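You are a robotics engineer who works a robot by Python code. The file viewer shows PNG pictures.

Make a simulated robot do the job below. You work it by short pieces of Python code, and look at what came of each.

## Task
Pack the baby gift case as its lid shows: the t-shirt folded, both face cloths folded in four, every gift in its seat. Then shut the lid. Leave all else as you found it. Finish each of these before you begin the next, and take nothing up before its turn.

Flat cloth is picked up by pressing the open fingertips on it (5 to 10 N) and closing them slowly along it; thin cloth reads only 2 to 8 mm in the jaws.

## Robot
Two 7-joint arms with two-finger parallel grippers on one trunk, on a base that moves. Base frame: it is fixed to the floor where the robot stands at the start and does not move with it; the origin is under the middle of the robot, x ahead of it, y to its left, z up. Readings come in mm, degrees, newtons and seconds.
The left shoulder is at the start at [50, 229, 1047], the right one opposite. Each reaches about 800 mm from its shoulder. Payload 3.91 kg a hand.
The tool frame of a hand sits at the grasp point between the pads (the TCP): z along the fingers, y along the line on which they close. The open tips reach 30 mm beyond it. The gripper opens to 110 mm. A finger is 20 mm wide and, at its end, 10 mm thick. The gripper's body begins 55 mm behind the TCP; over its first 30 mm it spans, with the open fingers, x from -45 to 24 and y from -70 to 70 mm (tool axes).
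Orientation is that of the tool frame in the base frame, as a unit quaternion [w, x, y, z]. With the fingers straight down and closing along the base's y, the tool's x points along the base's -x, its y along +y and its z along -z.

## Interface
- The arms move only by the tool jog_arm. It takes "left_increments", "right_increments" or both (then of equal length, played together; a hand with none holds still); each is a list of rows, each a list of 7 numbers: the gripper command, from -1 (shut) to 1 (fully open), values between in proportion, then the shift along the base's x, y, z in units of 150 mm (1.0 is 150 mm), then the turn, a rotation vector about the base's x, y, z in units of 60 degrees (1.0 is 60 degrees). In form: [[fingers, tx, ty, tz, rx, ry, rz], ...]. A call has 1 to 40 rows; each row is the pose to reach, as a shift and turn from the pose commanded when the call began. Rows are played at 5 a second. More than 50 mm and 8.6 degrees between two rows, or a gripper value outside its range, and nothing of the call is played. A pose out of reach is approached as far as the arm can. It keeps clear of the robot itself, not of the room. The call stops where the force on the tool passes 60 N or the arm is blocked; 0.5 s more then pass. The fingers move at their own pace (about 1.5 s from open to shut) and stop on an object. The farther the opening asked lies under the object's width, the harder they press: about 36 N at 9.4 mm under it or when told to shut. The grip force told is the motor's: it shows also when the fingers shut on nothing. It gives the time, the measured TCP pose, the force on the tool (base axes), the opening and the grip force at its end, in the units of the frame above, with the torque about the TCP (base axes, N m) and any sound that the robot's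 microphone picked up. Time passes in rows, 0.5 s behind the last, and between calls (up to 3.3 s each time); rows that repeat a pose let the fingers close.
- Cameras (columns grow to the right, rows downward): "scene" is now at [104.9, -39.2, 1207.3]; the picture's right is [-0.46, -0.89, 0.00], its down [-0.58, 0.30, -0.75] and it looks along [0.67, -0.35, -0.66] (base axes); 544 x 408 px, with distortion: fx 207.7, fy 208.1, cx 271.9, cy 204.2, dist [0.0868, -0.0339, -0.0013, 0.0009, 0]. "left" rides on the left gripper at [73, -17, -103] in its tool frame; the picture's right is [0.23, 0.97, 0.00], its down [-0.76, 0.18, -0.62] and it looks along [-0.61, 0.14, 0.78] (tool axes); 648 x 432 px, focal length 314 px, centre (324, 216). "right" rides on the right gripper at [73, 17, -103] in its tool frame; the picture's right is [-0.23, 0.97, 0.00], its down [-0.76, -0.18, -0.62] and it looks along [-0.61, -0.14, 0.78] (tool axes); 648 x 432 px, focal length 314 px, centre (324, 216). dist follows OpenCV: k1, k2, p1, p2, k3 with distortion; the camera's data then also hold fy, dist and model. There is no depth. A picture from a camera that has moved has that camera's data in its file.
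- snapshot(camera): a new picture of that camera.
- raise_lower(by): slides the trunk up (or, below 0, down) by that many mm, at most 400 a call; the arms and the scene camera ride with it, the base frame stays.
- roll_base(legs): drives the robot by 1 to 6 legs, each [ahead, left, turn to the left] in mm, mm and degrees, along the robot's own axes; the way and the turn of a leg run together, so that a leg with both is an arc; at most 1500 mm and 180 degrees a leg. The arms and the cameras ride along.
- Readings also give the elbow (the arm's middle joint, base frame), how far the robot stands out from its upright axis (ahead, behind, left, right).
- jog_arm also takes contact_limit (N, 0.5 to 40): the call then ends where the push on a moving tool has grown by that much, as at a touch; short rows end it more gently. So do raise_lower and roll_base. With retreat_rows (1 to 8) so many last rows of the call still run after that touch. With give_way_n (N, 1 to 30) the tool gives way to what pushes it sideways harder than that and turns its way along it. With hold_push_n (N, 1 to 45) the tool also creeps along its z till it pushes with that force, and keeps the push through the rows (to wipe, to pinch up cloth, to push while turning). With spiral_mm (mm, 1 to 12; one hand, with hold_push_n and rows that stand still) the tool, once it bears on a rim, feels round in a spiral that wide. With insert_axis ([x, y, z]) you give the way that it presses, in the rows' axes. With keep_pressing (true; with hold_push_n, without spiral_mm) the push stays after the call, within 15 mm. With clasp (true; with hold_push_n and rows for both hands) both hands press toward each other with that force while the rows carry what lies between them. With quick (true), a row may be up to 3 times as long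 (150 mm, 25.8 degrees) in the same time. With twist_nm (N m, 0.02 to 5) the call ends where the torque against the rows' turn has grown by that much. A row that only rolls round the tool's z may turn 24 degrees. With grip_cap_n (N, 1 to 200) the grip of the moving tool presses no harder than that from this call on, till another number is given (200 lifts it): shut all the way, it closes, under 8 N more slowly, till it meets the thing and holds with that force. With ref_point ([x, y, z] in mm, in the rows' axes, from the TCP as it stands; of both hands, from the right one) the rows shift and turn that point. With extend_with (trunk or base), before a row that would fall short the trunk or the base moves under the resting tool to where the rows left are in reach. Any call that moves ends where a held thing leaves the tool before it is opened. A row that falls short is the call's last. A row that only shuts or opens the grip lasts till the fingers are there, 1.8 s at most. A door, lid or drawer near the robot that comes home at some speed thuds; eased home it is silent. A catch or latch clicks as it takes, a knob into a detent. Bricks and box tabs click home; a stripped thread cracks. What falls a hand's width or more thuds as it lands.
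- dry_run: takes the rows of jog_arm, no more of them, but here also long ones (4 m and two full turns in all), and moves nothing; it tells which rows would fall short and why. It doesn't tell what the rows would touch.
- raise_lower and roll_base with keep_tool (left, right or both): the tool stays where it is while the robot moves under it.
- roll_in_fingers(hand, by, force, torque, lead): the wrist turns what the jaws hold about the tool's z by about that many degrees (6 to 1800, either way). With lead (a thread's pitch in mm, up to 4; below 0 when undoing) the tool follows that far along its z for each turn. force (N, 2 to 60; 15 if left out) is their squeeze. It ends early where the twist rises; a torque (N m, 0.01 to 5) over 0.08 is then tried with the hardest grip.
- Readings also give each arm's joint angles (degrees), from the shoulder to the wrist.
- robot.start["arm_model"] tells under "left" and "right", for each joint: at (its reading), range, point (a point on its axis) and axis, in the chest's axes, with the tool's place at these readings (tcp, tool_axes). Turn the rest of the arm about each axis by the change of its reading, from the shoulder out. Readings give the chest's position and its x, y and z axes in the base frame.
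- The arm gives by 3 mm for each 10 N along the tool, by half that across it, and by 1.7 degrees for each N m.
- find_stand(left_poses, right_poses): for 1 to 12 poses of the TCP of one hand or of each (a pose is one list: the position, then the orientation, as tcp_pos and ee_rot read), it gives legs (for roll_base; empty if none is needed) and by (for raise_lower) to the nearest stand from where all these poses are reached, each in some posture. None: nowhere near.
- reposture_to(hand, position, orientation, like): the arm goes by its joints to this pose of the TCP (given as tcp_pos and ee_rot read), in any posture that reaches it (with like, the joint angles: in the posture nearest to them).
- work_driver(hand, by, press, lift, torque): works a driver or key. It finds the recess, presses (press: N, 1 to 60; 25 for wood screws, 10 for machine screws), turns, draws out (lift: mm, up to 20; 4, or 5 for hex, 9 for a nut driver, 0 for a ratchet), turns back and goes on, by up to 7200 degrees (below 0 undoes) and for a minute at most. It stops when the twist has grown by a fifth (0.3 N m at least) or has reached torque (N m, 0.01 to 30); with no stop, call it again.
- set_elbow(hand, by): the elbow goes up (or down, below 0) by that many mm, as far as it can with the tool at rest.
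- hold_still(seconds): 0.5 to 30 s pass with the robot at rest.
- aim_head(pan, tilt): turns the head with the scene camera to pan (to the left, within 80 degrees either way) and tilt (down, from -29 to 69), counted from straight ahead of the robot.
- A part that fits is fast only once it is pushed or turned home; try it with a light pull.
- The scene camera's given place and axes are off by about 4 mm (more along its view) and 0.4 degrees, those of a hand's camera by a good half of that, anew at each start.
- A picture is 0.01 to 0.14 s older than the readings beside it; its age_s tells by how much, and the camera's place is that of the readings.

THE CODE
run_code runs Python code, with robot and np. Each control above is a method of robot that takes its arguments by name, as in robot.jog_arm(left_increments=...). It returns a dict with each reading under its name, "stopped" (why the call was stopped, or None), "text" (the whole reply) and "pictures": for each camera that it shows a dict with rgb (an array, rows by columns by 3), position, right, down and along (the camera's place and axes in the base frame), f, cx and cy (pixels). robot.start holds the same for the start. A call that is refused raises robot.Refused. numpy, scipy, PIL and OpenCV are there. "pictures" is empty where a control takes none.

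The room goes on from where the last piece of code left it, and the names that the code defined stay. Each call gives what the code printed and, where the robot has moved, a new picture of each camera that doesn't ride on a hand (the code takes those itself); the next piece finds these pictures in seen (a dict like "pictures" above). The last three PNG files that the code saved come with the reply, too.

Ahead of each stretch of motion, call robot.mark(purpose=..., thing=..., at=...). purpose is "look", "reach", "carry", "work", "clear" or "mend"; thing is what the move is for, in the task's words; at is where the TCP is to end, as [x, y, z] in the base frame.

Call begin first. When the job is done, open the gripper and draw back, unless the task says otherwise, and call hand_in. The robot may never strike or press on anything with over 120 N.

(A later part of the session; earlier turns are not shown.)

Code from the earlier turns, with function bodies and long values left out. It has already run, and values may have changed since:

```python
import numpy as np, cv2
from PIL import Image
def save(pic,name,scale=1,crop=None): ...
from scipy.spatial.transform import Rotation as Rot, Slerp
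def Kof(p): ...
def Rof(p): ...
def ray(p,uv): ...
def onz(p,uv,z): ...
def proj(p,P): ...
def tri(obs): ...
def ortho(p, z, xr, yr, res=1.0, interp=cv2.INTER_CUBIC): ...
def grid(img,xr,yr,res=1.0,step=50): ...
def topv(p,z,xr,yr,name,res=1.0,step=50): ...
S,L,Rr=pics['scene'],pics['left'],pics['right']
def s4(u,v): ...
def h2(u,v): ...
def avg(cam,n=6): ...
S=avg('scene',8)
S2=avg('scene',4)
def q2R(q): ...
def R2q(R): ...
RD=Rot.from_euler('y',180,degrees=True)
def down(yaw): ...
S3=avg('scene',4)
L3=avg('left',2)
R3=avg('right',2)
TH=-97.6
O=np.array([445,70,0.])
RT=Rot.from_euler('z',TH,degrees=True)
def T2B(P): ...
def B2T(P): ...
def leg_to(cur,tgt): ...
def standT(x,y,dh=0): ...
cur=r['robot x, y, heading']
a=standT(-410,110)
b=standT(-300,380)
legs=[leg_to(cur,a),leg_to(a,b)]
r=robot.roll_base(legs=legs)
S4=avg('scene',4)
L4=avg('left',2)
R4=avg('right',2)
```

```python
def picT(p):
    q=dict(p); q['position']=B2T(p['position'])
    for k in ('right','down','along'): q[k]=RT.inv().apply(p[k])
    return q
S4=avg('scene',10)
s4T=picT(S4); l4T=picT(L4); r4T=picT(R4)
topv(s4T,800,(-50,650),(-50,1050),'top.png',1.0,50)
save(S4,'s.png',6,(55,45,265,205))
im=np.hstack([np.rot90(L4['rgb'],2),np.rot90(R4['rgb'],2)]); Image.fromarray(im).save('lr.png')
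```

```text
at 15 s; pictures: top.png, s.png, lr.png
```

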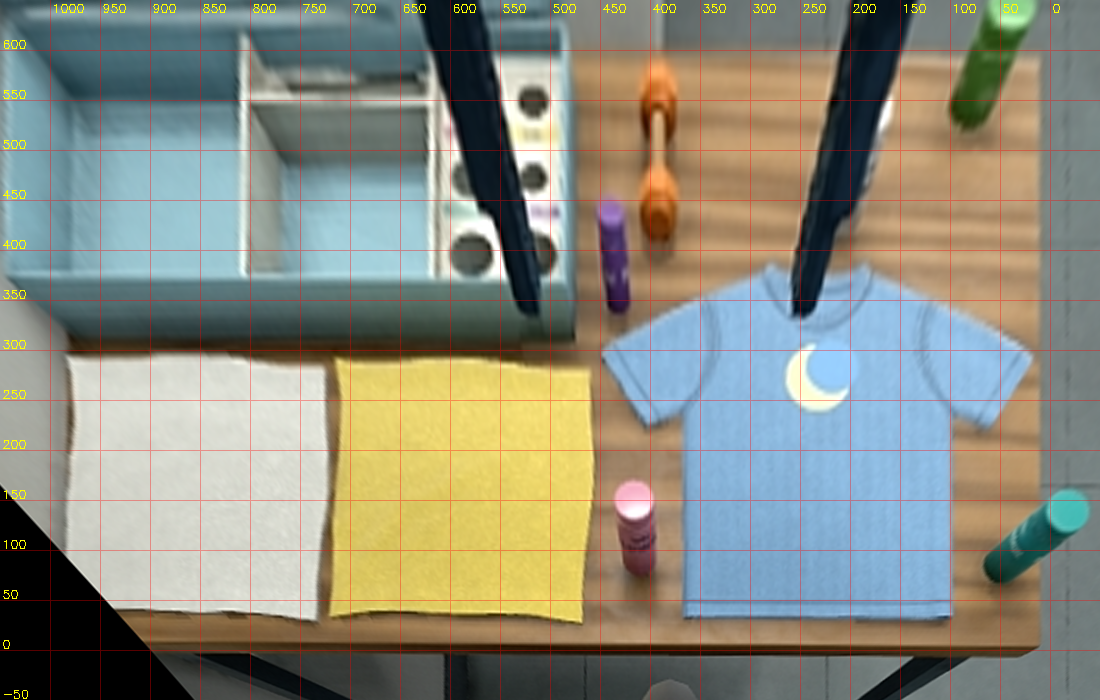

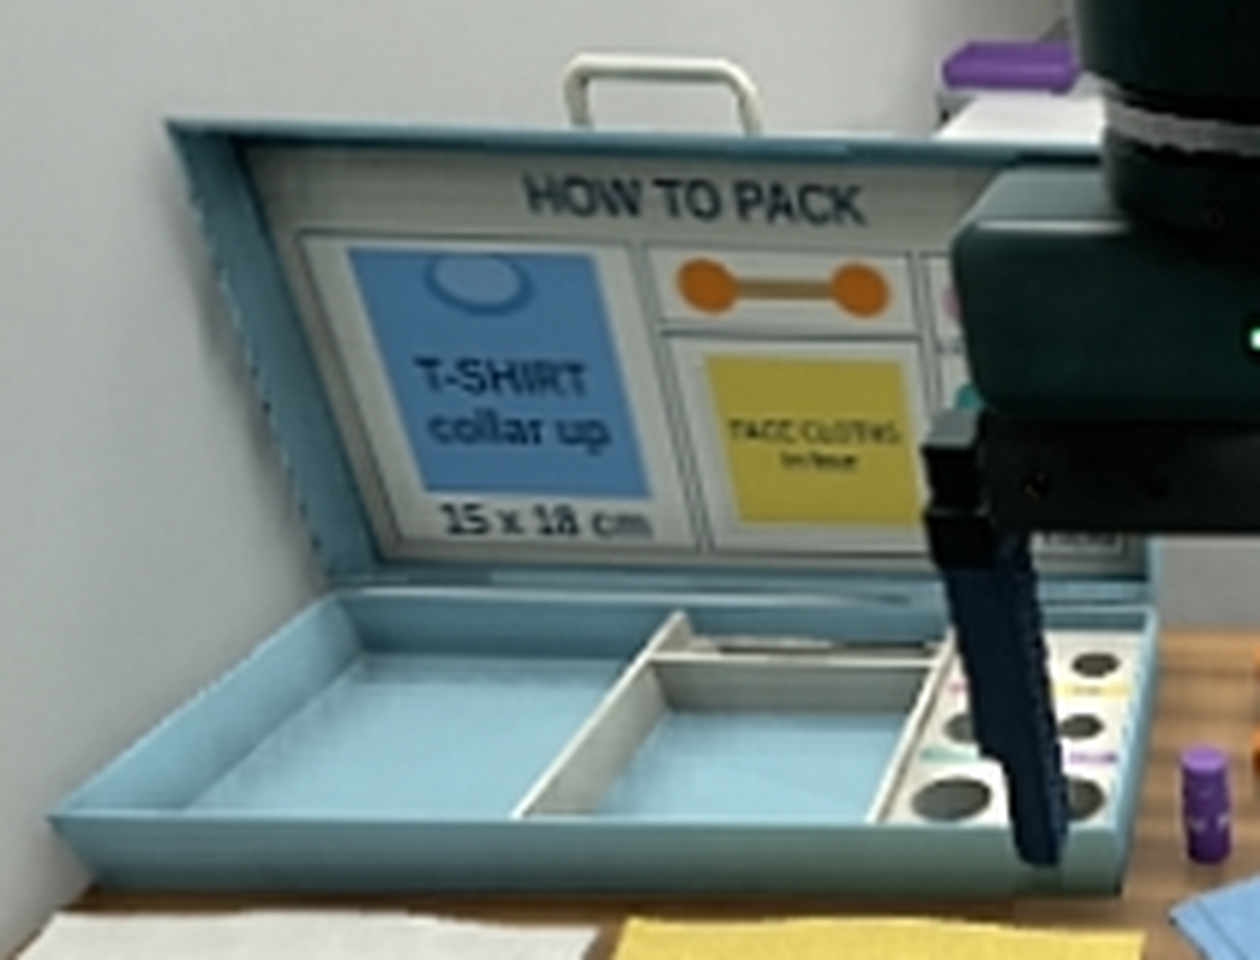

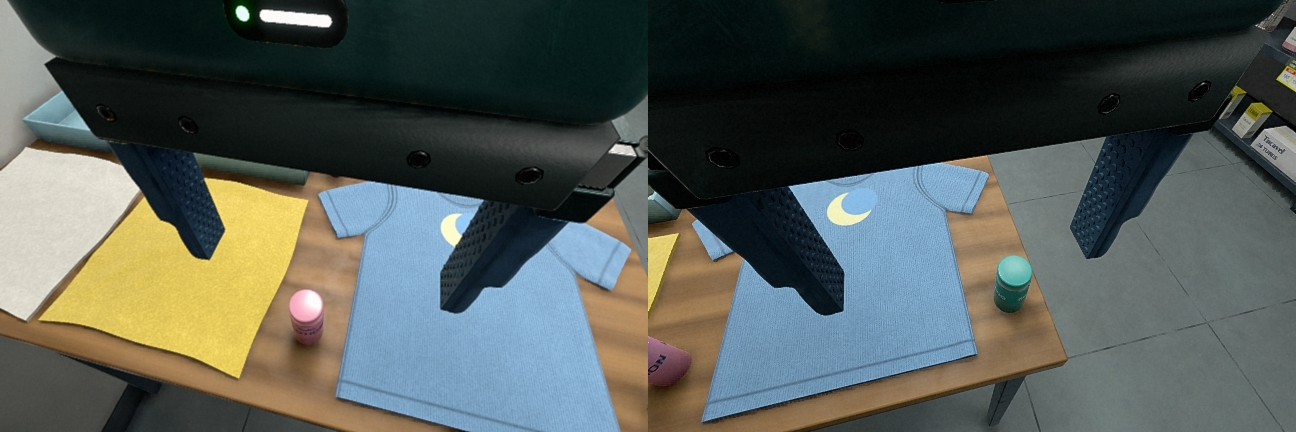

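```python
L4=avg('left',4);R4=avg('right',4);l4T=picT(L4); r4T=picT(R4)
def rl(u,v): return (647-u,431-v)
def rr(u,v): return (647-(u-648),431-v)
print('hemL',tri([(l4T,rl(336,398)),(r4T,rr(701,422))]),tri([(l4T,rl(336,398)),(r4T,rr(701,422)),(s4T,h2(557,557))]))
print('slR low',tri([(l4T,rl(613,291)),(r4T,rr(972,214))]),tri([(l4T,rl(613,291)),(r4T,rr(972,214)),(s4T,h2(780,430))]))
print('slR tip',tri([(l4T,rl(631,250)),(r4T,rr(990,172))]))
print('slL low',tri([(l4T,rl(336,238)),(r4T,rr(713,261))]))
print('slL tip',tri([(l4T,rl(319,193)),(r4T,rr(691,224))]))
xr=(-30,420);yr=(-30,520)
a=grid(ortho(l4T,802,xr,yr,.8),xr,yr,.8);b=grid(ortho(r4T,802,xr,yr,.8),xr,yr,.8)
Image.fromarray(np.hstack([a,b])).save('top.png')
```

```text
hemL (array([ 22.85577768, 362.22921958, 820.88808895]), [array([ 0.2, -0.7]), array([-0.2,  0.8])]) (array([ 23.69233896, 365.34676541, 815.64608518]), [array([3.4, 0.2]), array([-0.7,  0.2]), array([ 1.4, -0.3])])
slR low (array([206.78316477,  64.79332176, 812.48606303]), [array([-0.4,  1.1]), array([-0., -1.])]) (array([209.39829443,  65.13317469, 809.16987932]), [array([2.6, 2. ]), array([ 0.6, -1.1]), array([ 1.6, -0. ])])
slR tip (array([280.89901319,  17.8990906 , 810.37936939]), [array([-1.9,  3.6]), array([ 0. , -3.2])])
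slL low (array([202.8513716 , 397.9053017 , 820.83498876]), [array([-0.3,  0.8]), array([ 0. , -0.9])])
slL tip (array([266.28269383, 435.87290223, 829.27358485]), [array([-0. ,  0.1]), array([-0. , -0.2])])
at 15 s; pictures: top.png
```

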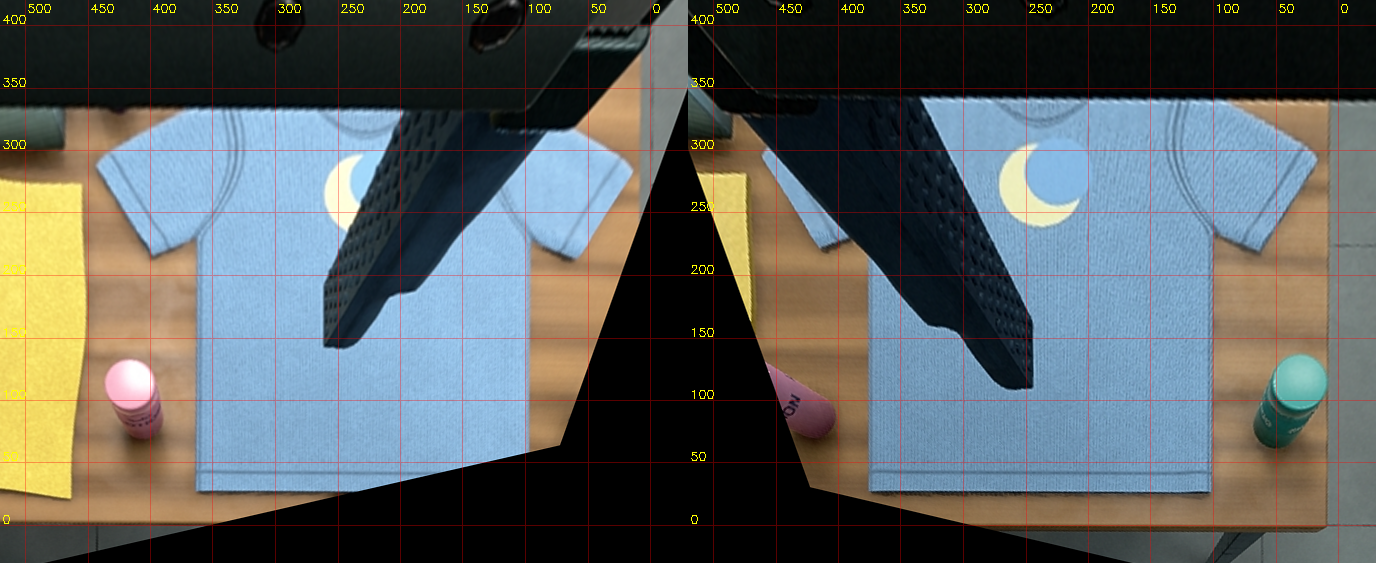

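```python
ST={'r':r}
def upd(res):
    ST['r']=res; return res
def pose(h,res=None):
    res=res or ST['r']
    return B2T(res[h+'_tcp_pos']), RT.inv()*q2R(res[h+'_ee_rot'])
def opening(h): return float(ST['r'][h+'_opening'])
GC={'left':110.,'right':110.}
def ori(yaw=0,rx=0,ry=0):
    # table axes: fingers down, closing along Y; then yaw; then lean about table X and Y
    return Rot.from_rotvec([rx,ry,0],degrees=True)*Rot.from_euler('z',yaw,degrees=True)*RD
def gval(w): return float(np.clip(w/55.-1,-1,1))
def status(res=None):
    res=res or ST['r']
    print('t',res['t'],'stopped',res['stopped'])
    for h in ('left','right'):
        p,R=pose(h,res); z=R.apply([0,0,1]); y=R.apply([0,1,0])
        print(h,'p',p.round(1),'z',z.round(2),'y',y.round(2),'F',RT.inv().apply(res[h+'_force']).round(1),'open',res[h+'_opening'],'gf',res[h+'_finger_force'],'elb',B2T(res[h+'_elbow']).round(),'q',np.round(res[h+'_joint angles']).astype(int).tolist())
    x,y,hd=res['robot x, y, heading']; print('base',B2T([x,y,0])[:2].round(),round(hd-TH,1),'chest z',res['chest position'][2],'out',res['stands out'])
    known=('t:','left_','right_','trunk travel','robot x','stands out','chest','head pan')
    for l in res['text'].split('\n'):
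        if not l.startswith(known): print('  >>',l)
def traj(W,v=180,w=36,sm=0.5,dur=None,start=None):
    # W: {hand:[(p,R,opening),...]}; None keeps the previous value
    Z={}
    for h,l in W.items():
        p,R=pose(h) if start is None else start[h][:2]; g=GC[h] if start is None else start[h][2]
        z=[(np.array(p,float),R,g)]
        for a in l:
            a=list(a)+[None]*(3-len(a))
            z.append((z[-1][0] if a[0] is None else np.array(a[0],float), z[-1][1] if a[1] is None else a[1], z[-1][2] if a[2] is None else a[2]))
        Z[h]=z
    n=len(next(iter(Z.values())))-1
    vs=v if np.ndim(v) else [v]*n
    Ts=[]
    for k in range(n):
        T=0.02
        for z in Z.values():
            T=max(T,np.linalg.norm(z[k+1][0]-z[k][0])/vs[k],np.degrees((z[k+1][1]*z[k][1].inv()).magnitude())/w,abs(z[k+1][2]-z[k][2])/75)
        if dur is not None and dur[k]: T=max(T,dur[k])
        Ts.append(T)
    t=np.r_[0,np.cumsum(Ts)]
    N=int(np.ceil((t[-1]+sm)/0.2-1e-6)); tt=np.arange(1,N+1)*(t[-1]+sm)/N
    out={}
    for h,z in Z.items():
        P=np.array([a[0] for a in z]); G=np.array([a[2] for a in z]); sl=Slerp(t,Rot.concatenate([a[1] for a in z]))
        o=[]
        for x in tt:
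            s=np.clip(x-np.linspace(0,sm,9),0,t[-1])
            o.append((np.array([np.interp(s,t,P[:,i]).mean() for i in range(3)]),sl(s).mean(),float(np.interp(s,t,G).mean())))
        out[h]=o
    return out
def torows(h,o,ref=None):
    p0,R0=ref or pose(h)
    return [[gval(g)]+(RT.apply(p-p0)/150).tolist()+(RT.apply((R*R0.inv()).as_rotvec(degrees=True))/60).tolist() for p,R,g in o]
def dry(TR):
    n=len(next(iter(TR.values()))); idx=list(range(n)) if n<=40 else np.linspace(0,n-1,40).round().astype(int)
    res=robot.dry_run(**{h+'_increments':torows(h,[o[i] for i in idx]) for h,o in TR.items()})
    print('dry',n,'rows:',res['text']); return res
def play(TR,show=True,**kw):
    n=len(next(iter(TR.values())))
    for i in range(0,n,40):
        res=upd(robot.jog_arm(**{h+'_increments':torows(h,o[i:i+40]) for h,o in TR.items()},**kw))
        for h,o in TR.items(): GC[h]=o[i:i+40][-1][2]
        if res['stopped']: break
    if show: status()
    return res
def mark(purpose,thing,pT): robot.mark(purpose=purpose,thing=thing,at=[round(float(x),1) for x in T2B(pT)])
def snapT(cam,n=2): return picT(avg(cam,n))
# arm model
AM=robot.start['arm_model']
def fk(h,q):
    m=AM[h]; R=Rot.identity(); t=np.zeros(3); pts=[];axs=[]
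    for i in range(7):
        p=np.array(m['point'][i]); a=np.array(m['axis'][i]); a=a/np.linalg.norm(a)
        pts.append(R.apply(p)+t); axs.append(R.apply(a))
        Ri=Rot.from_rotvec(a*np.radians(q[i]-m['at'][i]))
        t=R.apply(p-Ri.apply(p))+t; R=R*Ri
    return R.apply(m['tcp'])+t, R*Rot.from_matrix(np.array(m['tool_axes']).T), np.array(pts), np.array(axs)
def ik(h,p,R,q0,it=60):
    q=np.array(q0,float); rg=np.array(AM[h]['range'])
    for i in range(it):
        P,Rr_,pts,axs=fk(h,q)
        e=np.r_[(p-P)/200,(R*Rr_.inv()).as_rotvec()]
        if np.linalg.norm(e)<2e-3: break
        J=np.r_[np.cross(axs,P-pts).T/200,axs.T]
        wt=np.clip(np.minimum(q-rg[:,0],rg[:,1]-q)/25,0.05,1)
        Jw=J*wt
        dq=wt*(Jw.T@np.linalg.solve(Jw@Jw.T+1e-3*np.eye(6),e))
        dq*=min(1,0.25/np.abs(dq).max())
        q=np.clip(q+np.degrees(dq),rg[:,0]+1,rg[:,1]-1)
    return q,np.linalg.norm(e[:3])*200,np.degrees(np.linalg.norm(e[3:])),pts
def sim(h,o,stand,q0=None,every=5,quiet=False):
    # stand: (X,Y,heading in table axes, chest z)
    Rc=Rot.from_euler('z',stand[2],degrees=True); c=np.array([stand[0],stand[1],stand[3]])
    q=np.array(ST['r'][h+'_joint angles']) if q0 is None else q0
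    for i,(p,R,g) in enumerate(o):
        q,ep,er,pts=ik(h,Rc.inv().apply(p-c),Rc.inv()*R,q)
        if not quiet and (i%every==0 or i==len(o)-1 or ep>2): print(h,i,p.round(),'q',q.round().astype(int).tolist(),'err',round(ep,1),round(er,1),'elb',(Rc.apply(pts[3])+c).round(),'wr',(Rc.apply(pts[5])+c).round())
    return q
status()
print('pink top',tri([(l4T,rl(306,304)),(s4T,h2(517,467))]))
print('teal top',tri([(r4T,rr(1014,269)),(s4T,h2(877,478))]))
Image.fromarray(np.rot90(L4['rgb'],2)).crop((0,150,400,410)).resize((1400,910),Image.LANCZOS).save('l.png')
```

```text
t 15.0 stopped None
left p [  46.3  379.  1056.4] z [-0.  0. -1.] y [0. 1. 0.] F [-0.2 -0.  -0.1] open 110.0 gf 0.1 elb [  10.  673. 1199.] q [120, 16, -86, 99, -59, 97, -94]
right p [   6.9  110.4 1058. ] z [ 0.01  0.   -1.  ] y [0. 1. 0.] F [-0.1 -0.2 -0.2] open 110.0 gf 0.0 elb [-214.  -95. 1231.] q [-8, 125, 36, 122, -47, 90, -134]
base [-304.  380.] -0.1 chest z 1047.2 out [400.0, 300.0, 350.0, 550.0]
pink top (array([ 83.24636799, 406.27467767, 881.08773501]), [array([2.1, 1. ]), array([1. , 0.3])])
teal top (array([ 84.1944417 ,  48.3367427 , 865.40172517]), [array([0.4, 0.6]), array([0.3, 0.4])])
at 15 s; pictures: l.png
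```

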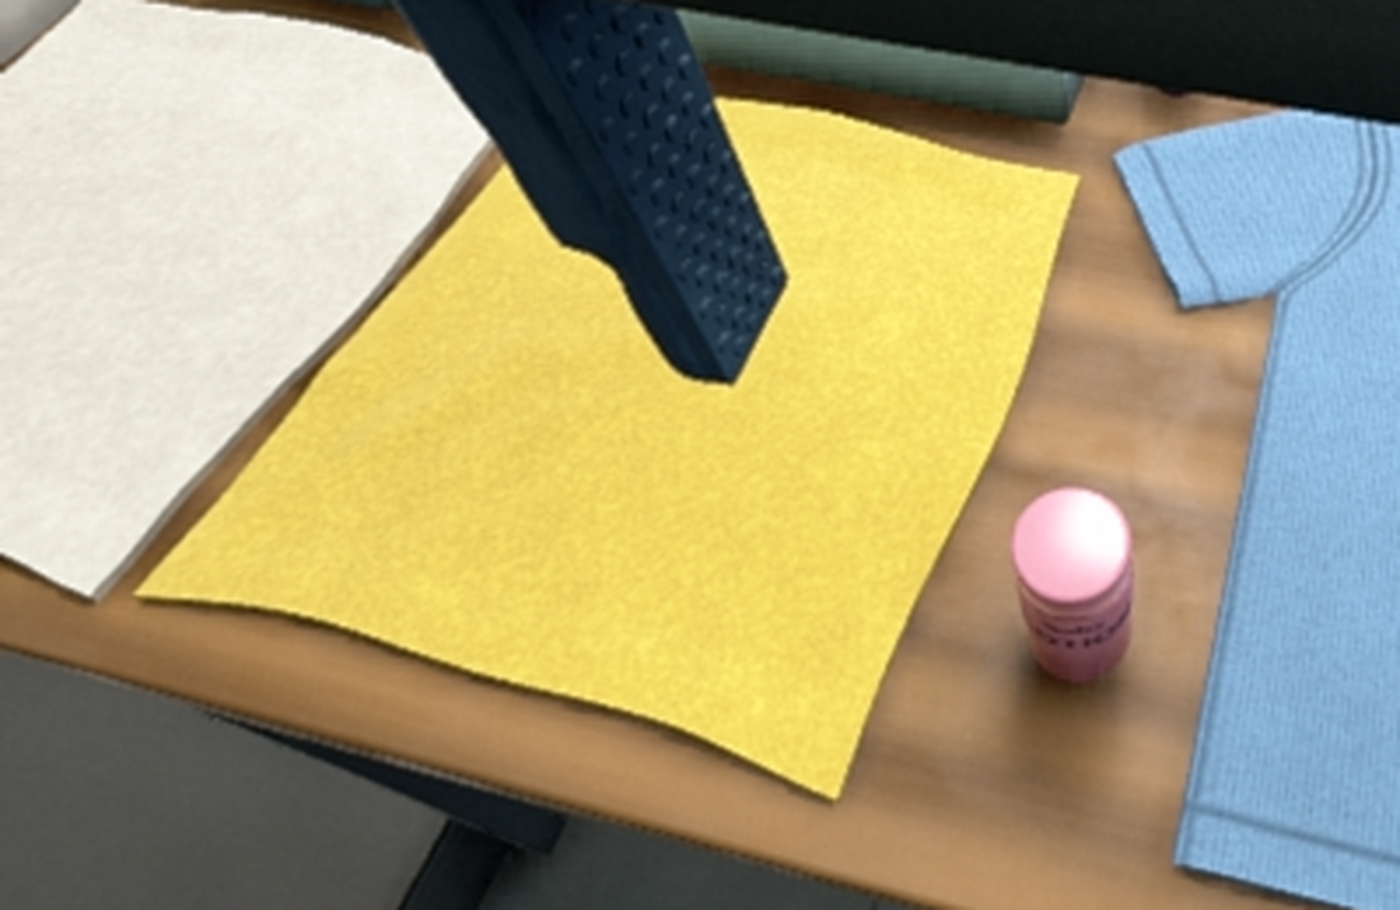

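```python
ZT=807
def tcp(tip,R): return np.array(tip,float)-30*R.apply([0,0,1])
stand=(-285,233,0,1047)
dl=np.array([19,-147,0])
st={'left':(pose('left')[0]+dl,pose('left')[1],110),'right':(pose('right')[0]+dl,pose('right')[1],110)}
W={'left':[([268,400,920],ori(),36),([268,400,837],),([268,320,900],ori(rx=10)),(tcp([268,239,817],ori(rx=20)),ori(rx=20))],
   'right':[([42,339,920],ori(),36),([42,339,837],),([42,315,865],ori(rx=15)),(tcp([42,285,817],ori(rx=35)),ori(rx=35))]}
TR=traj(W,start=st)
ql=sim('left',TR['left'],stand,every=3);qr=sim('right',TR['right'],stand,every=3)
print(ori(rx=20).apply([0,0,1]))
```

```text
left 0 [  69.  235. 1054.] q [119, 16, -86, 99, -60, 97, -95] err 0.1 0.0 elb [  29.  529. 1197.] wr [  70.  235. 1244.]
left 3 [ 114.  273. 1023.] q [115, 22, -89, 98, -66, 97, -103] err 0.0 0.0 elb [  33.  559. 1171.] wr [ 115.  273. 1213.]
left 6 [168. 317. 987.] q [110, 27, -93, 93, -72, 95, -113] err 0.0 0.0 elb [  34.  584. 1143.] wr [ 169.  317. 1177.]
left 9 [222. 362. 951.] q [105, 29, -95, 85, -77, 93, -125] err 0.0 0.0 elb [  36.  597. 1119.] wr [ 223.  362. 1141.]
left 12 [265. 398. 900.] q [100, 30, -98, 76, -81, 89, -134] err 0.0 0.0 elb [  41.  598. 1091.] wr [ 265.  398. 1090.]
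left 15 [268. 368. 863.] q [97, 23, -100, 73, -84, 88, -131] err 0.0 0.0 elb [  56.  566. 1078.] wr [ 268.  355. 1052.]
left 18 [268. 282. 877.] q [98, 4, -103, 58, -85, 95, -127] err 0.0 0.0 elb [  73.  462. 1088.] wr [ 268.  235. 1061.]
left 21 [268. 229. 845.] q [94, -11, -106, 41, -87, 97, -129] err 0.3 0.0 elb [  65.  383. 1062.] wr [ 268.  164. 1024.]
right 0 [  26.  -29. 1055.] q [-8, 126, 36, 123, -47, 89, -133] err 0.2 0.0 elb [-191. -239. 1235.] wr [  25.  -30. 1245.]
right 3 [  30.   54. 1025.] q [-20, 138, 47, 125, -44, 77, -121] err 0.0 0.0 elb [-138. -191. 1269.] wr [  29.   54. 1215.]
right 6 [ 34. 154. 988.] q [-64, 146, 90, 122, -64, 90, -91] err 6.0 1.3 elb [   6. -153. 1165.] wr [  36.  146. 1179.]
right 7 [ 36. 188. 976.] q [-65, 146, 89, 120, -66, 87, -89] err 32.9 6.6 elb [   8. -153. 1160.] wr [  47.  145. 1172.]
right 8 [ 37. 221. 963.] q [-65, 146, 87, 119, -67, 83, -86] err 61.6 11.9 elb [   8. -153. 1159.] wr [  57.  144. 1166.]
right 9 [ 38. 254. 951.] q [-65, 146, 85, 117, -69, 79, -84] err 92.0 16.9 elb [   9. -153. 1159.] wr [  67.  142. 1162.]
right 10 [ 40. 288. 939.] q [-65, 146, 84, 116, -71, 76, -82] err 123.9 21.8 elb [   9. -153. 1158.] wr [  76.  140. 1158.]
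right 11 [ 41. 317. 923.] q [-65, 146, 83, 115, -72, 72, -79] err 153.2 25.9 elb [   9. -153. 1158.] wr [  83.  138. 1152.]
right 12 [ 42. 334. 900.] q [-65, 146, 80, 115, -75, 69, -77] err 174.0 28.5 elb [   9. -153. 1157.] wr [  87.  137. 1139.]
right 13 [ 42. 339. 870.] q [-65, 146, 77, 116, -78, 65, -76] err 185.6 29.7 elb [  10. -153. 1156.] wr [  88.  135. 1121.]
right 14 [ 42. 335. 852.] q [-65, 146, 74, 117, -81, 61, -75] err 184.8 29.0 elb [  10. -153. 1155.] wr [  86.  133. 1107.]
right 15 [ 42. 329. 849.] q [-65, 146, 73, 118, -82, 57, -76] err 172.8 26.7 elb [  10. -153. 1155.] wr [  82.  133. 1099.]
right 16 [ 42. 321. 856.] q [-65, 146, 72, 120, -83, 53, -78] err 151.2 23.1 elb [  10. -154. 1155.] wr [  77.  134. 1095.]
right 17 [ 42. 309. 859.] q [-65, 146, 71, 121, -84, 48, -79] err 127.7 19.2 elb [  10. -154. 1154.] wr [  71.  133. 1085.]
right 18 [ 42. 295. 855.] q [-65, 146, 68, 123, -86, 41, -81] err 103.0 15.2 elb [  11. -154. 1153.] wr [  65.  129. 1068.]
right 19 [ 42. 281. 848.] q [-65, 146, 63, 125, -89, 33, -82] err 80.6 11.6 elb [  11. -155. 1152.] wr [  59.  123. 1046.]
right 20 [ 42. 271. 843.] q [-65, 146, 60, 126, -90, 28, -83] err 67.1 9.4 elb [  11. -155. 1151.] wr [  56.  117. 1031.]
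right 21 [ 42. 268. 842.] q [-65, 146, 58, 126, -91, 26, -83] err 61.9 8.7 elb [  11. -155. 1150.] wr [  55.  114. 1024.]
[ 1.22464680e-16  3.42020143e-01 -9.39692621e-01]
at 15 s; pictures: none, as the robot has not moved
```

```python
def shift(TR,d): return {h:[(p+d,R,g) for p,R,g in o] for h,o in TR.items()}
dry(shift(TR,-dl))
dry({'right':shift(TR,-dl)['right']})
```

```text
dry 22 rows: right hand would fall short: row 7, 8, 9, 10, 11, 12, 13, 14, 15, 16, 17, 18, 19, 20, 21, 22 (row 7: joint 1, 2 at its end (1 is at the shoulder); short by 4.0 mm and 0.0 degrees; another posture of the arm reaches the last pose; with extend_with the robot looks for a place from which the rows are in reach)
dry 22 rows: right hand would fall short: row 7, 8, 9, 10, 11, 12, 13, 14, 15, 16, 17, 18, 19, 20, 21, 22 (row 7: the arm would meet the other arm; short by 15.0 mm and 0.0 degrees; another posture of the arm reaches the last pose; with extend_with the robot looks for a place from which the rows are in reach)
at 15 s; pictures: scene
```

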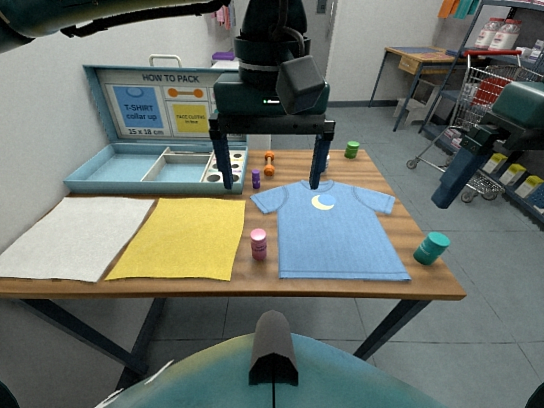

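```python
def selfmotion(h,p,R,q0,n=30,step=6):
    out=[]
    for sg in (1,-1):
        q=np.array(q0,float); prev=None; l=[]
        for i in range(n):
            P,Rr_,pts,axs=fk(h,q); J=np.r_[np.cross(axs,P-pts).T/200,axs.T]
            v=np.linalg.svd(J)[2][-1]
            if prev is None: v=v*sg*np.sign(v[0])
            elif v@prev<0: v=-v
            prev=v
            q2,ep,er,pts=ik(h,p,R,q+v*step)
            if ep>1 or np.linalg.norm(q2-q)<step*0.3: break
            q=q2; l.append((q.copy(),pts[3].copy()))
        out=out+l if sg<0 else l[::-1]
    return out
q0=np.array(r['right_joint angles']); P,R_,_,_=fk('right',q0)
for q,e in selfmotion('right',P,R_,q0,40,10)[::2]: print(q.round().astype(int).tolist(),e.round())
print()
p=np.array([42,339,1000.])-[-285,233,1047]
q,ep,er,pts=ik('right',p,ori(),[110,10,90,95,70,95,90]); print(q,ep)
for q,e in selfmotion('right',p,ori(),q,40,10): print(q.round().astype(int).tolist(),e.round())
```

```text
[5, 146, 13, 122, -33, 75, -152] [  45. -399.  260.]
[3, 138, 19, 122, -39, 80, -145] [  58. -431.  236.]
[-3, 129, 30, 122, -45, 87, -137] [  80. -464.  201.]
[-18, 119, 49, 122, -51, 96, -129] [ 113. -492.  153.]
[-29, 116, 63, 122, -54, 102, -125] [ 131. -501.  126.]
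[-42, 114, 78, 122, -56, 106, -121] [ 148. -505.  104.]
[-54, 113, 92, 122, -58, 111, -119] [ 164. -506.   83.]
[-64, 114, 103, 122, -59, 114, -116] [ 176. -505.   67.]

[ 92.7899288   -7.9071468  -66.16040348  90.57133346 -86.75005767
 113.39638008 -80.26220061] 0.012998118992065311
[163, -22, -134, 91, 3, 62, -132] [ 145. -100.  266.]
[160, -19, -131, 91, -3, 62, -127] [ 161. -113.  266.]
[157, -17, -128, 91, -10, 63, -122] [ 178. -126.  264.]
[153, -14, -125, 91, -16, 64, -117] [ 195. -138.  259.]
[149, -12, -121, 91, -23, 65, -112] [ 213. -150.  252.]
[145, -9, -117, 91, -29, 67, -108] [ 231. -161.  243.]
[141, -8, -113, 91, -35, 70, -104] [ 248. -170.  232.]
[137, -6, -109, 91, -41, 73, -100] [ 265. -178.  218.]
[132, -5, -104, 91, -47, 76, -96] [ 282. -185.  202.]
[127, -4, -100, 91, -52, 80, -93] [ 297. -190.  184.]
[123, -3, -95, 91, -57, 84, -90] [ 311. -194.  164.]
[118, -3, -90, 91, -62, 88, -87] [ 324. -195.  143.]
[113, -3, -85, 91, -67, 93, -85] [ 334. -194.  120.]
[108, -3, -80, 91, -72, 98, -83] [ 343. -191.   96.]
[103, -5, -76, 91, -77, 103, -82] [ 349. -185.   72.]
[98, -6, -71, 91, -82, 108, -81] [ 353. -178.   47.]
at 15 s; pictures: none, as the robot has not moved
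```

```python
mark('reach','t-shirt (left sleeve)',[268,400,930])
r=upd(robot.roll_base(legs=[leg_to(ST['r']['robot x, y, heading'],standT(-287,233))]))
status()
TR=traj({'left':[([262,400,935],ori(),38)]})
play(TR)
l5=snapT('left',3); s5=snapT('scene',4)
Image.fromarray(np.rot90(l5['rgb'],2)).resize((1296,864),Image.LANCZOS).save('l.png')
xr=(150,420);yr=(250,520)
topv(l5,807,xr,yr,'top.png',0.35,25)
```

```text
t 17.0 stopped None
left p [  63.   234.3 1056.5] z [-0.  0. -1.] y [0. 1. 0.] F [-0.   0.1  0.2] open 110.0 gf 0.0 elb [  26.  528. 1200.] q [120, 16, -86, 99, -59, 97, -94]
right p [  24.1  -34.7 1058.4] z [ 0.01  0.   -1.  ] y [-0.  1.  0.] F [-0.2 -0.2 -0.1] open 110.0 gf 0.1 elb [-197. -241. 1231.] q [-8, 125, 36, 122, -47, 90, -134]
base [-282.  236.] 0.1 chest z 1047.4 out [400.0, 300.0, 350.0, 550.0]
t 19.6 stopped None
left p [263.1 400.1 934.7] z [-0.01 -0.   -1.  ] y [-0.  1. -0.] F [ 0.3 -0.2  0.1] open 39.4 gf 0.0 elb [  37.  597. 1107.] q [103, 29, -96, 74, -79, 93, -135]
right p [  24.2  -35.2 1058.3] z [ 0.01  0.   -1.  ] y [-0.  1.  0.] F [ 0.  -0.1 -0.3] open 110.0 gf 0.1 elb [-197. -241. 1231.] q [-8, 125, 36, 122, -47, 90, -134]
base [-282.  236.] 0.1 chest z 1047.5 out [600.0, 300.0, 430.0, 550.0]
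  >> left joints allow a turn about the tool's z of: [30.0, -320.0]
at 20 s; pictures: scene, l.png, top.png
```

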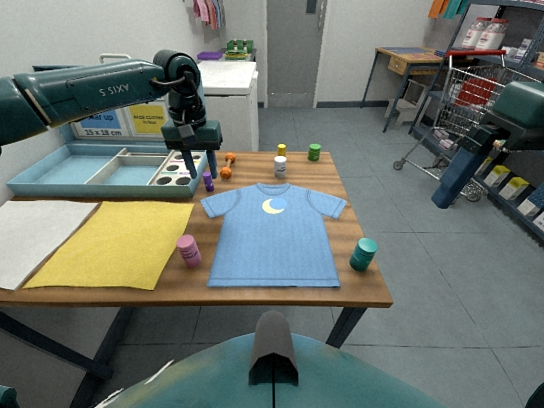

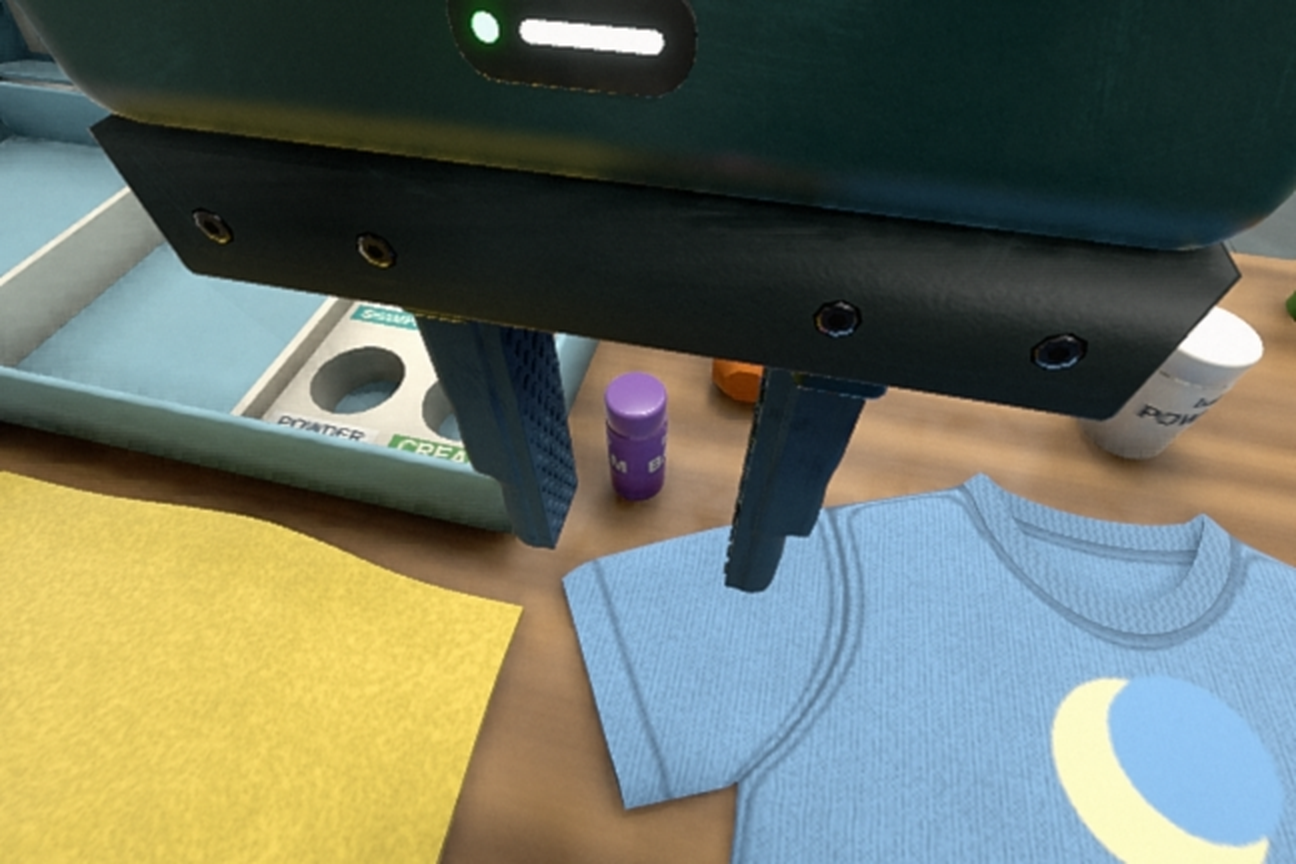

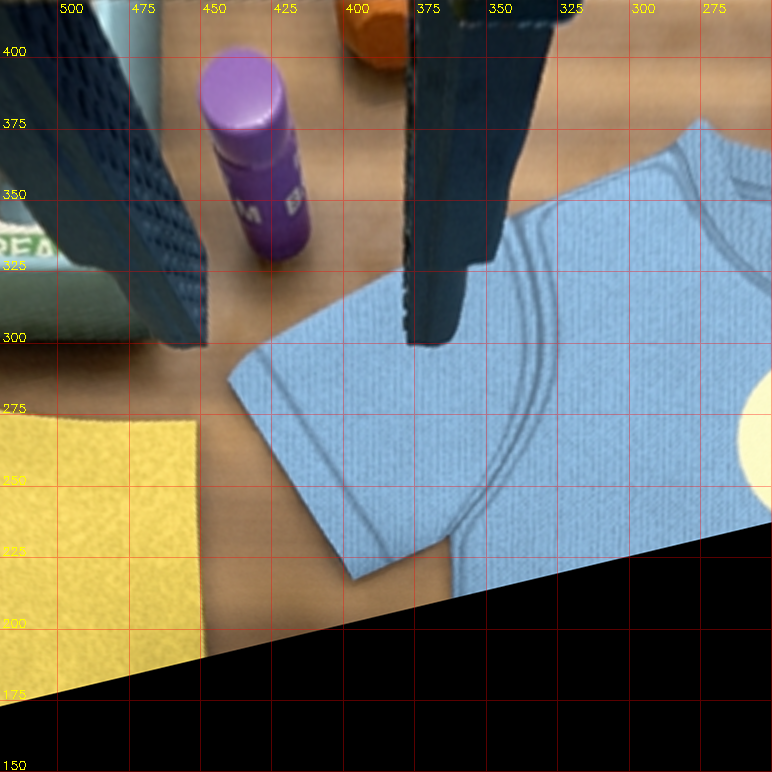

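```python
def standnow():
    res=ST['r']; c=B2T(res['chest position']); return (c[0],c[1],res['robot x, y, heading'][2]-TH,c[2])
def tochest(p,R,stand=None):
    s=stand or standnow(); Rc=Rot.from_euler('z',s[2],degrees=True); return Rc.inv().apply(np.array(p)-[s[0],s[1],s[3]]),Rc.inv()*R
def jpath(h,q0,q1,n=10):
    s=standnow(); Rc=Rot.from_euler('z',s[2],degrees=True); c=np.array([s[0],s[1],s[3]])
    for a in np.linspace(0,1,n+1):
        P,R_,pts,_=fk(h,np.array(q0)*(1-a)+np.array(q1)*a); print(round(a,1),(Rc.apply(P)+c).round(),R_.apply([0,0,1]).round(2),'elb',(Rc.apply(pts[3])+c).round())
for tgt in ([42,300,1000],[42,150,1000]):
    q,ep,er,_=ik('right',*tochest(tgt,ori()),[115,10,-90,92,-64,90,-90]); print(q.round(),ep)
    jpath('right',ST['r']['right_joint angles'],q)
q,ep,er,_=ik('right',*tochest([42,300,1000],ori()),[115,10,-90,92,-64,90,-90])
TR=traj({'right':W['right']},start={'right':([42,300,1000],ori(),110)})
sim('right',TR['right'],standnow(),q,3)
topv(s5,807,(-50,620),(-50,750),'top.png',0.8,50)
```

```text
[116.   5. -89.  98. -64.  89. -87.] 0.0649000927824698
0.0 [  25.  -34. 1059.] [ 0.01  0.   -1.  ] elb [-196. -241. 1232.]
0.1 [  30.  -75. 1060.] [ 0.08  0.2  -0.98] elb [-229. -276. 1177.]
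0.2 [  40.  -94. 1048.] [ 0.14  0.4  -0.91] elb [-236. -297. 1114.]
0.3 [  57.  -87. 1031.] [ 0.14  0.57 -0.81] elb [-216. -304. 1053.]
0.4 [  80.  -53. 1020.] [ 0.09  0.69 -0.71] elb [-172. -295. 1005.]
0.5 [ 100.    5. 1019.] [-0.02  0.76 -0.65] elb [-113. -271.  981.]
0.6 [ 108.   77. 1027.] [-0.14  0.75 -0.65] elb [ -50. -234.  984.]
0.7 [  99.  153. 1036.] [-0.24  0.65 -0.72] elb [   6. -185. 1014.]
0.8 [  77.  221. 1036.] [-0.26  0.49 -0.83] elb [  43. -128. 1064.]
0.9 [  53.  272. 1023.] [-0.18  0.26 -0.95] elb [  55.  -66. 1124.]
1.0 [  42.  300. 1000.] [-0.  0. -1.] elb [ 4.200e+01 -1.000e+00  1.185e+03]
[116.  33. -89. 119. -63.  93. -94.] 0.0958846319968973
0.0 [  25.  -34. 1059.] [ 0.01  0.   -1.  ] elb [-196. -241. 1232.]
0.1 [  22.  -71. 1057.] [ 0.06  0.13 -0.99] elb [-230. -269. 1191.]
0.2 [  21.  -89. 1046.] [ 0.1   0.28 -0.96] elb [-245. -289. 1142.]
0.3 [  27.  -88. 1030.] [ 0.11  0.41 -0.91] elb [-239. -301. 1093.]
0.4 [  37.  -67. 1017.] [ 0.08  0.52 -0.85] elb [-213. -303. 1051.]
0.5 [  49.  -31. 1009.] [ 0.03  0.58 -0.81] elb [-172. -297. 1023.]
0.6 [  57.   14. 1008.] [-0.04  0.59 -0.81] elb [-122. -281. 1015.]
0.7 [  57.   62. 1010.] [-0.11  0.53 -0.84] elb [ -73. -257. 1029.]
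0.8 [  51.  104. 1011.] [-0.13  0.4  -0.91] elb [ -31. -226. 1062.]
0.9 [  44.  135. 1007.] [-0.1   0.22 -0.97] elb [  -3. -189. 1110.]
1.0 [  42.  150. 1000.] [-0.  0. -1.] elb [   5. -148. 1167.]
right 0 [ 42. 302. 996.] q [116, 5, -90, 98, -64, 89, -86] err 0.0 0.0 elb [4.200e+01 1.000e+00 1.184e+03] wr [  42.  302. 1186.]
right 3 [ 42. 321. 957.] q [113, 1, -93, 98, -68, 85, -85] err 0.4 0.0 elb [  50.   21. 1167.] wr [  42.  321. 1147.]
right 6 [ 42. 338. 895.] q [108, -3, -99, 97, -73, 79, -83] err 0.0 0.0 elb [  58.   43. 1138.] wr [  42.  338. 1085.]
right 9 [ 42. 324. 853.] q [103, 4, -103, 105, -82, 67, -81] err 0.0 0.0 elb [  67.    4. 1111.] wr [  42.  295. 1040.]
right 12 [ 42. 281. 848.] q [97, 25, -103, 121, -94, 49, -83] err 0.0 0.0 elb [  51. -106. 1076.] wr [  42.  188. 1014.]
right 14 [ 42. 268. 842.] q [94, 31, -104, 124, -97, 43, -85] err 0.1 0.0 elb [  39. -135. 1060.] wr [ 42. 159. 997.]
at 20 s; pictures: top.png
```

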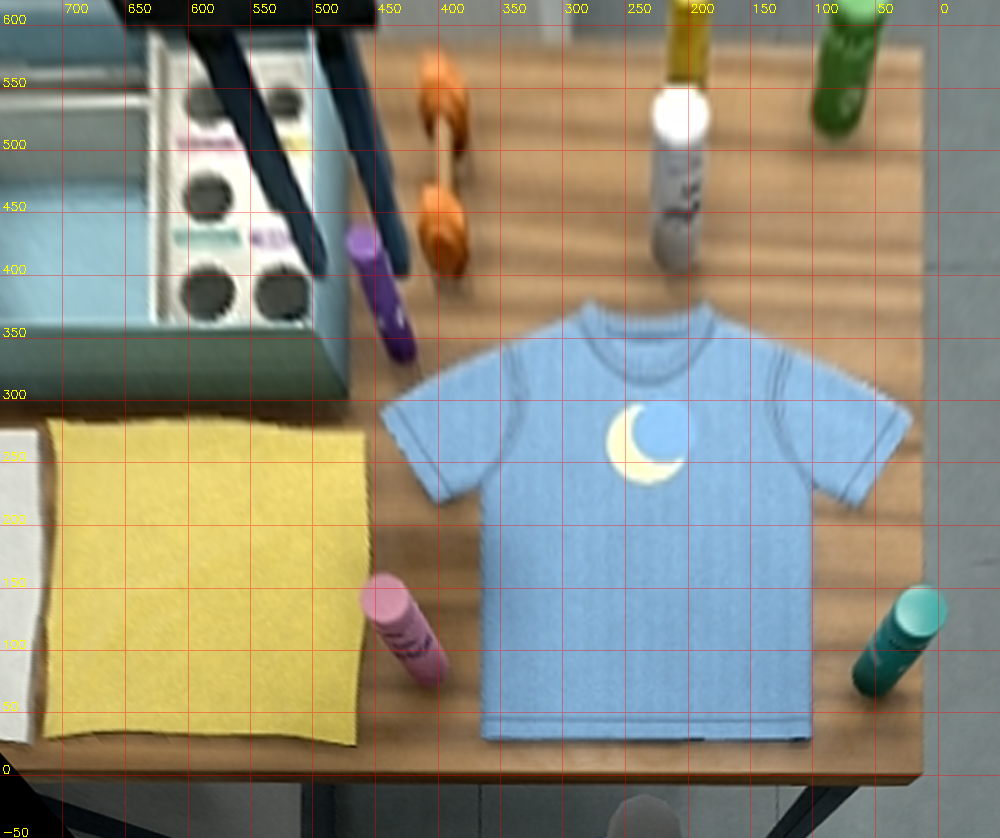

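```python
def repost(h,p,R,like):
    q,ep,er,_=ik(h,*tochest(p,R),like); print('like',q.round(),round(ep,1))
    res=upd(robot.reposture_to(hand=h,position=[float(x) for x in T2B(p)],orientation=R2q(RT*R),like=[float(x) for x in q])); status(); return res
mark('reach','t-shirt (left hem corner)',[42,339,900])
repost('right',[42,290,990],ori(),[113,5,-88,98,-66,90,-87])
TR=traj({'right':[([42,335,900],ori(),32)]})
dry(TR)
```

```text
like [114.   7. -88. 101. -66.  90. -85.] 0.2
Traceback (most recent call last):
  File "code17", line 6, in <module>
    repost('right',[42,290,990],ori(),[113,5,-88,98,-66,90,-87])
    ~~~~~~^^^^^^^^^^^^^^^^^^^^^^^^^^^^^^^^^^^^^^^^^^^^^^^^^^^^^^
  File "code17", line 4, in repost
    res=upd(robot.reposture_to(hand=h,position=[float(x) for x in T2B(p)],orientation=R2q(RT*R),like=[float(x) for x in q])); status(); return res
            ~~~~~~~~~~~~~~~~~~^^^^^^^^^^^^^^^^^^^^^^^^^^^^^^^^^^^^^^^^^^^^^^^^^^^^^^^^^^^^^^^^^^^^^^^^^^^^^^^^^^^^^^^^^^^^^
Refused: it found no way there; nothing moved
at 20 s; pictures: scene
```

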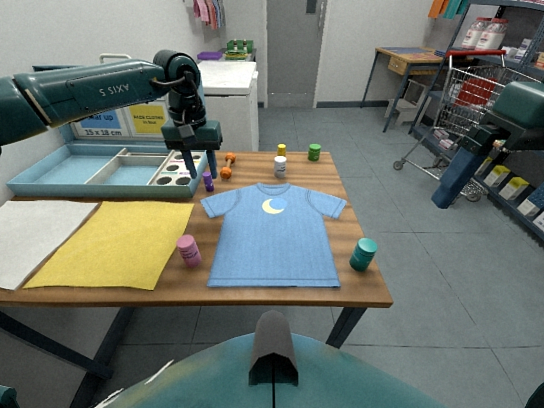

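```python
for tgt,like in [([45,200,1000],[110,25,-85,110,-68,95,-90]),([50,120,1000],[108,40,-85,115,-68,98,-95]),([60,40,1020],[105,50,-85,115,-68,100,-105])]:
    try:
        repost('right',tgt,ori(),like); break
    except robot.Refused as e: print(tgt,e)
```

```text
like [111.  23. -84. 113. -66.  95. -88.] 0.0
[45, 200, 1000] it found no way there; nothing moved
like [110.  39. -83. 120. -66.  99. -96.] 0.0
t 23.9 stopped None
left p [262.5 399.5 935.2] z [-0. -0. -1.] y [-0.01  1.   -0.  ] F [ 0.2 -0.1  0.1] open 39.4 gf 0.1 elb [  37.  597. 1107.] q [103, 29, -96, 74, -79, 93, -135]
right p [  50.1  119.2 1000.2] z [-0. -0. -1.] y [ 0.  1. -0.] F [-0.1 -0.1 -0.1] open 110.0 gf 0.1 elb [  -0. -173. 1139.] q [111, 39, -84, 120, -66, 98, -96]
base [-282.  236.] 0.1 chest z 1047.3 out [600.0, 300.0, 430.0, 470.0]
at 24 s; pictures: scene
```

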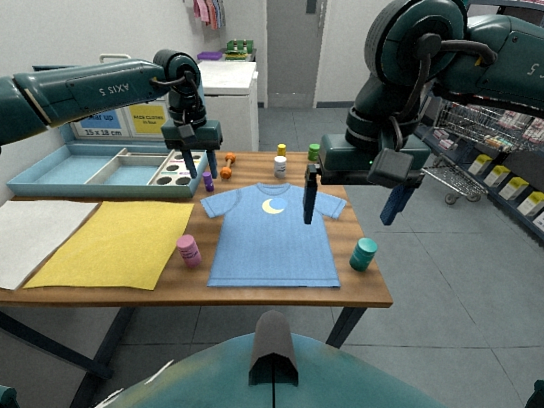

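```python
mark('reach','t-shirt (left sleeve and hem corner)',[273,396,837])
TR=traj({'right':[([42,250,960],ori(),60),([42,333,905],ori(),32)],'left':[([270,397,895],ori(),38),([273,396,858],ori(),38)]})
d=dry(TR)
if 'short' not in d['text']:
    play(TR)
    TR=traj({'left':[([273,396,822],ori(),38)]},v=20,sm=0.2)
    play(TR,contact_limit=3)
l6=snapT('left',2); r6=snapT('right',2)
def show2(a,b,name='lr.png',sc=1.0):
    im=np.hstack([np.rot90(a['rgb'],2),np.rot90(b['rgb'],2)]); im=Image.fromarray(im); im.resize((int(im.width*sc),int(im.height*sc)),Image.LANCZOS).save(name)
show2(l6,r6,sc=1.2)
```

```text
dry 10 rows: every row is in reach
t 26.7 stopped None
left p [272.6 395.9 858.2] z [ 0. -0. -1.] y [ 0.  1. -0.] F [ 0.2 -0.2  0. ] open 39.4 gf 0.1 elb [  45.  592. 1071.] q [95, 28, -99, 73, -84, 85, -136]
right p [ 41.6 333.2 904.4] z [ 0.  0. -1.] y [-0.  1.  0.] F [-0.1 -0.2  0. ] open 30.7 gf 0.1 elb [  64.   35. 1117.] q [103, -2, -93, 98, -78, 85, -82]
base [-282.  236.] 0.1 chest z 1048.0 out [610.0, 300.0, 430.0, 300.0]
  >> left joints allow a turn about the tool's z of: [30.0, -310.0]
  >> right joints allow a turn about the tool's z of: [290.0, -90.0]
t 29.1 stopped stopped in row 10 (left hand): the force on the tool changed by as much as was asked; the commanded pose now lies on the row's line, as far along as the tool got
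left p [272.9 395.4 832.7] z [ 0.01  0.01 -1.  ] y [0.   1.   0.01] F [ 0.2 -0.3  1.7] open 37.5 gf 0.0 elb [  46.  590. 1059.] q [93, 28, -100, 73, -86, 83, -135]
right p [ 41.4 333.1 904.4] z [ 0.  0. -1.] y [-0.  1.  0.] F [-0.2 -0.2 -0.2] open 30.7 gf 0.0 elb [  64.   35. 1117.] q [103, -2, -93, 98, -78, 85, -82]
base [-282.  236.] 0.1 chest z 1047.9 out [610.0, 300.0, 420.0, 300.0]
  >> left joints allow a turn about the tool's z of: [30.0, -310.0]
  >> stopped in row 10 (left hand): the force on the tool changed by as much as was asked; the commanded pose now lies on the row's line, as far along as the tool got
at 29 s; pictures: scene, lr.png
```

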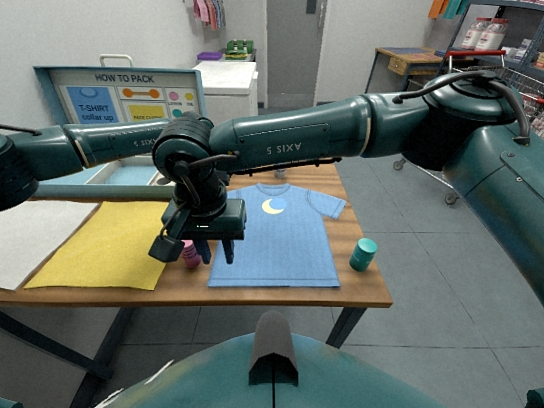

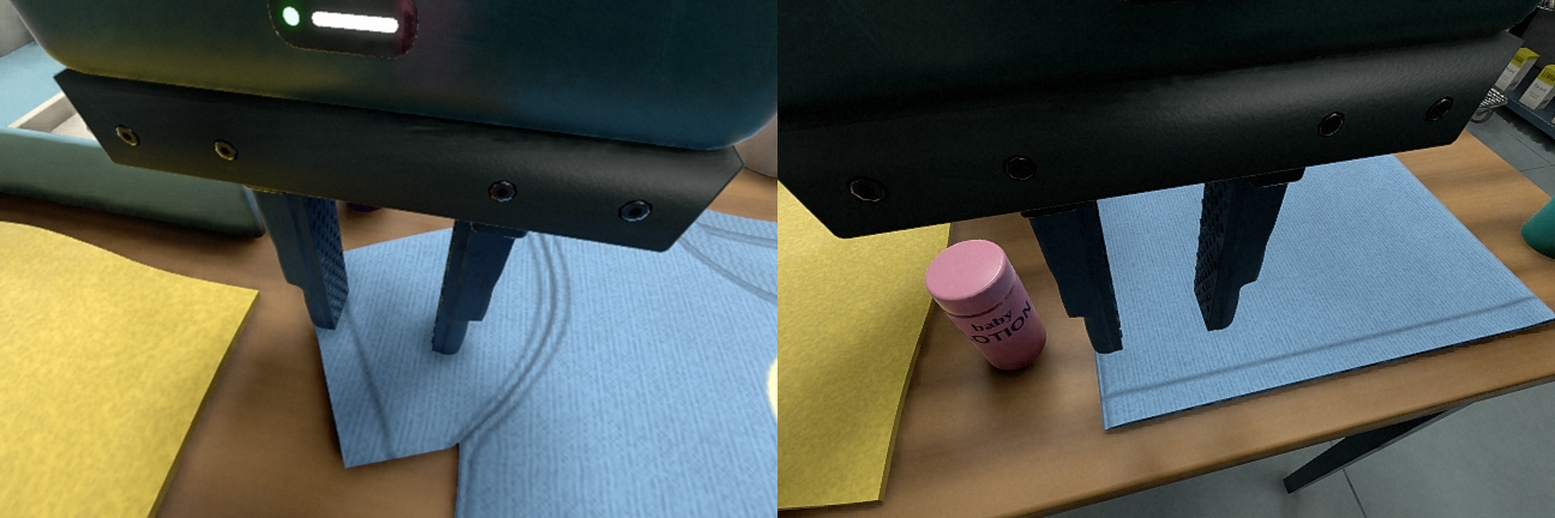

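```python
def pinch(h,F=7,step=4,d=(0,0,0),pre=3,post=3,**kw):
    w0=GC[h]; ws=[w0]*pre+list(np.arange(w0-step,0,-step))+[0]*post
    d=np.array(d,float)
    rows=[[gval(w)]+(RT.apply(d*(w0-w)/w0)/150).tolist()+[0,0,0] for w in ws]
    res=upd(robot.jog_arm(**{h+'_increments':rows},hold_push_n=F,**kw)); GC[h]=0; status(); return res
mark('work','t-shirt (pinch the left sleeve)',[273,396,832])
pinch('left')
l7=snapT('left',2)
def big(p,name,crop=None,sc=2):
    im=Image.fromarray(np.rot90(p['rgb'],2))
    if crop: im=im.crop(crop)
    im.resize((int(im.width*sc),int(im.height*sc)),Image.LANCZOS).save(name)
big(l7,'l.png')
r6=snapT('right',2); topv(r6,803,(-10,160),(250,460),'top.png',0.25,10)
```

```text
t 38.7 stopped None
left p [273.5 396.2 832.1] z [ 0.  0. -1.] y [-0.  1.  0.] F [-0.3 -0.5  7.1] open 3.4 gf 35.9 elb [  46.  590. 1058.] q [93, 28, -100, 72, -85, 83, -136]
right p [ 41.1 333.  904.7] z [ 0.  0. -1.] y [-0.  1.  0.] F [ 0.2 -0.4  0.1] open 30.7 gf 0.1 elb [  64.   35. 1117.] q [103, -2, -93, 98, -78, 85, -82]
base [-282.  236.] 0.1 chest z 1048.4 out [610.0, 300.0, 420.0, 300.0]
  >> left joints allow a turn about the tool's z of: [30.0, -310.0]
at 39 s; pictures: scene, l.png, top.png
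```

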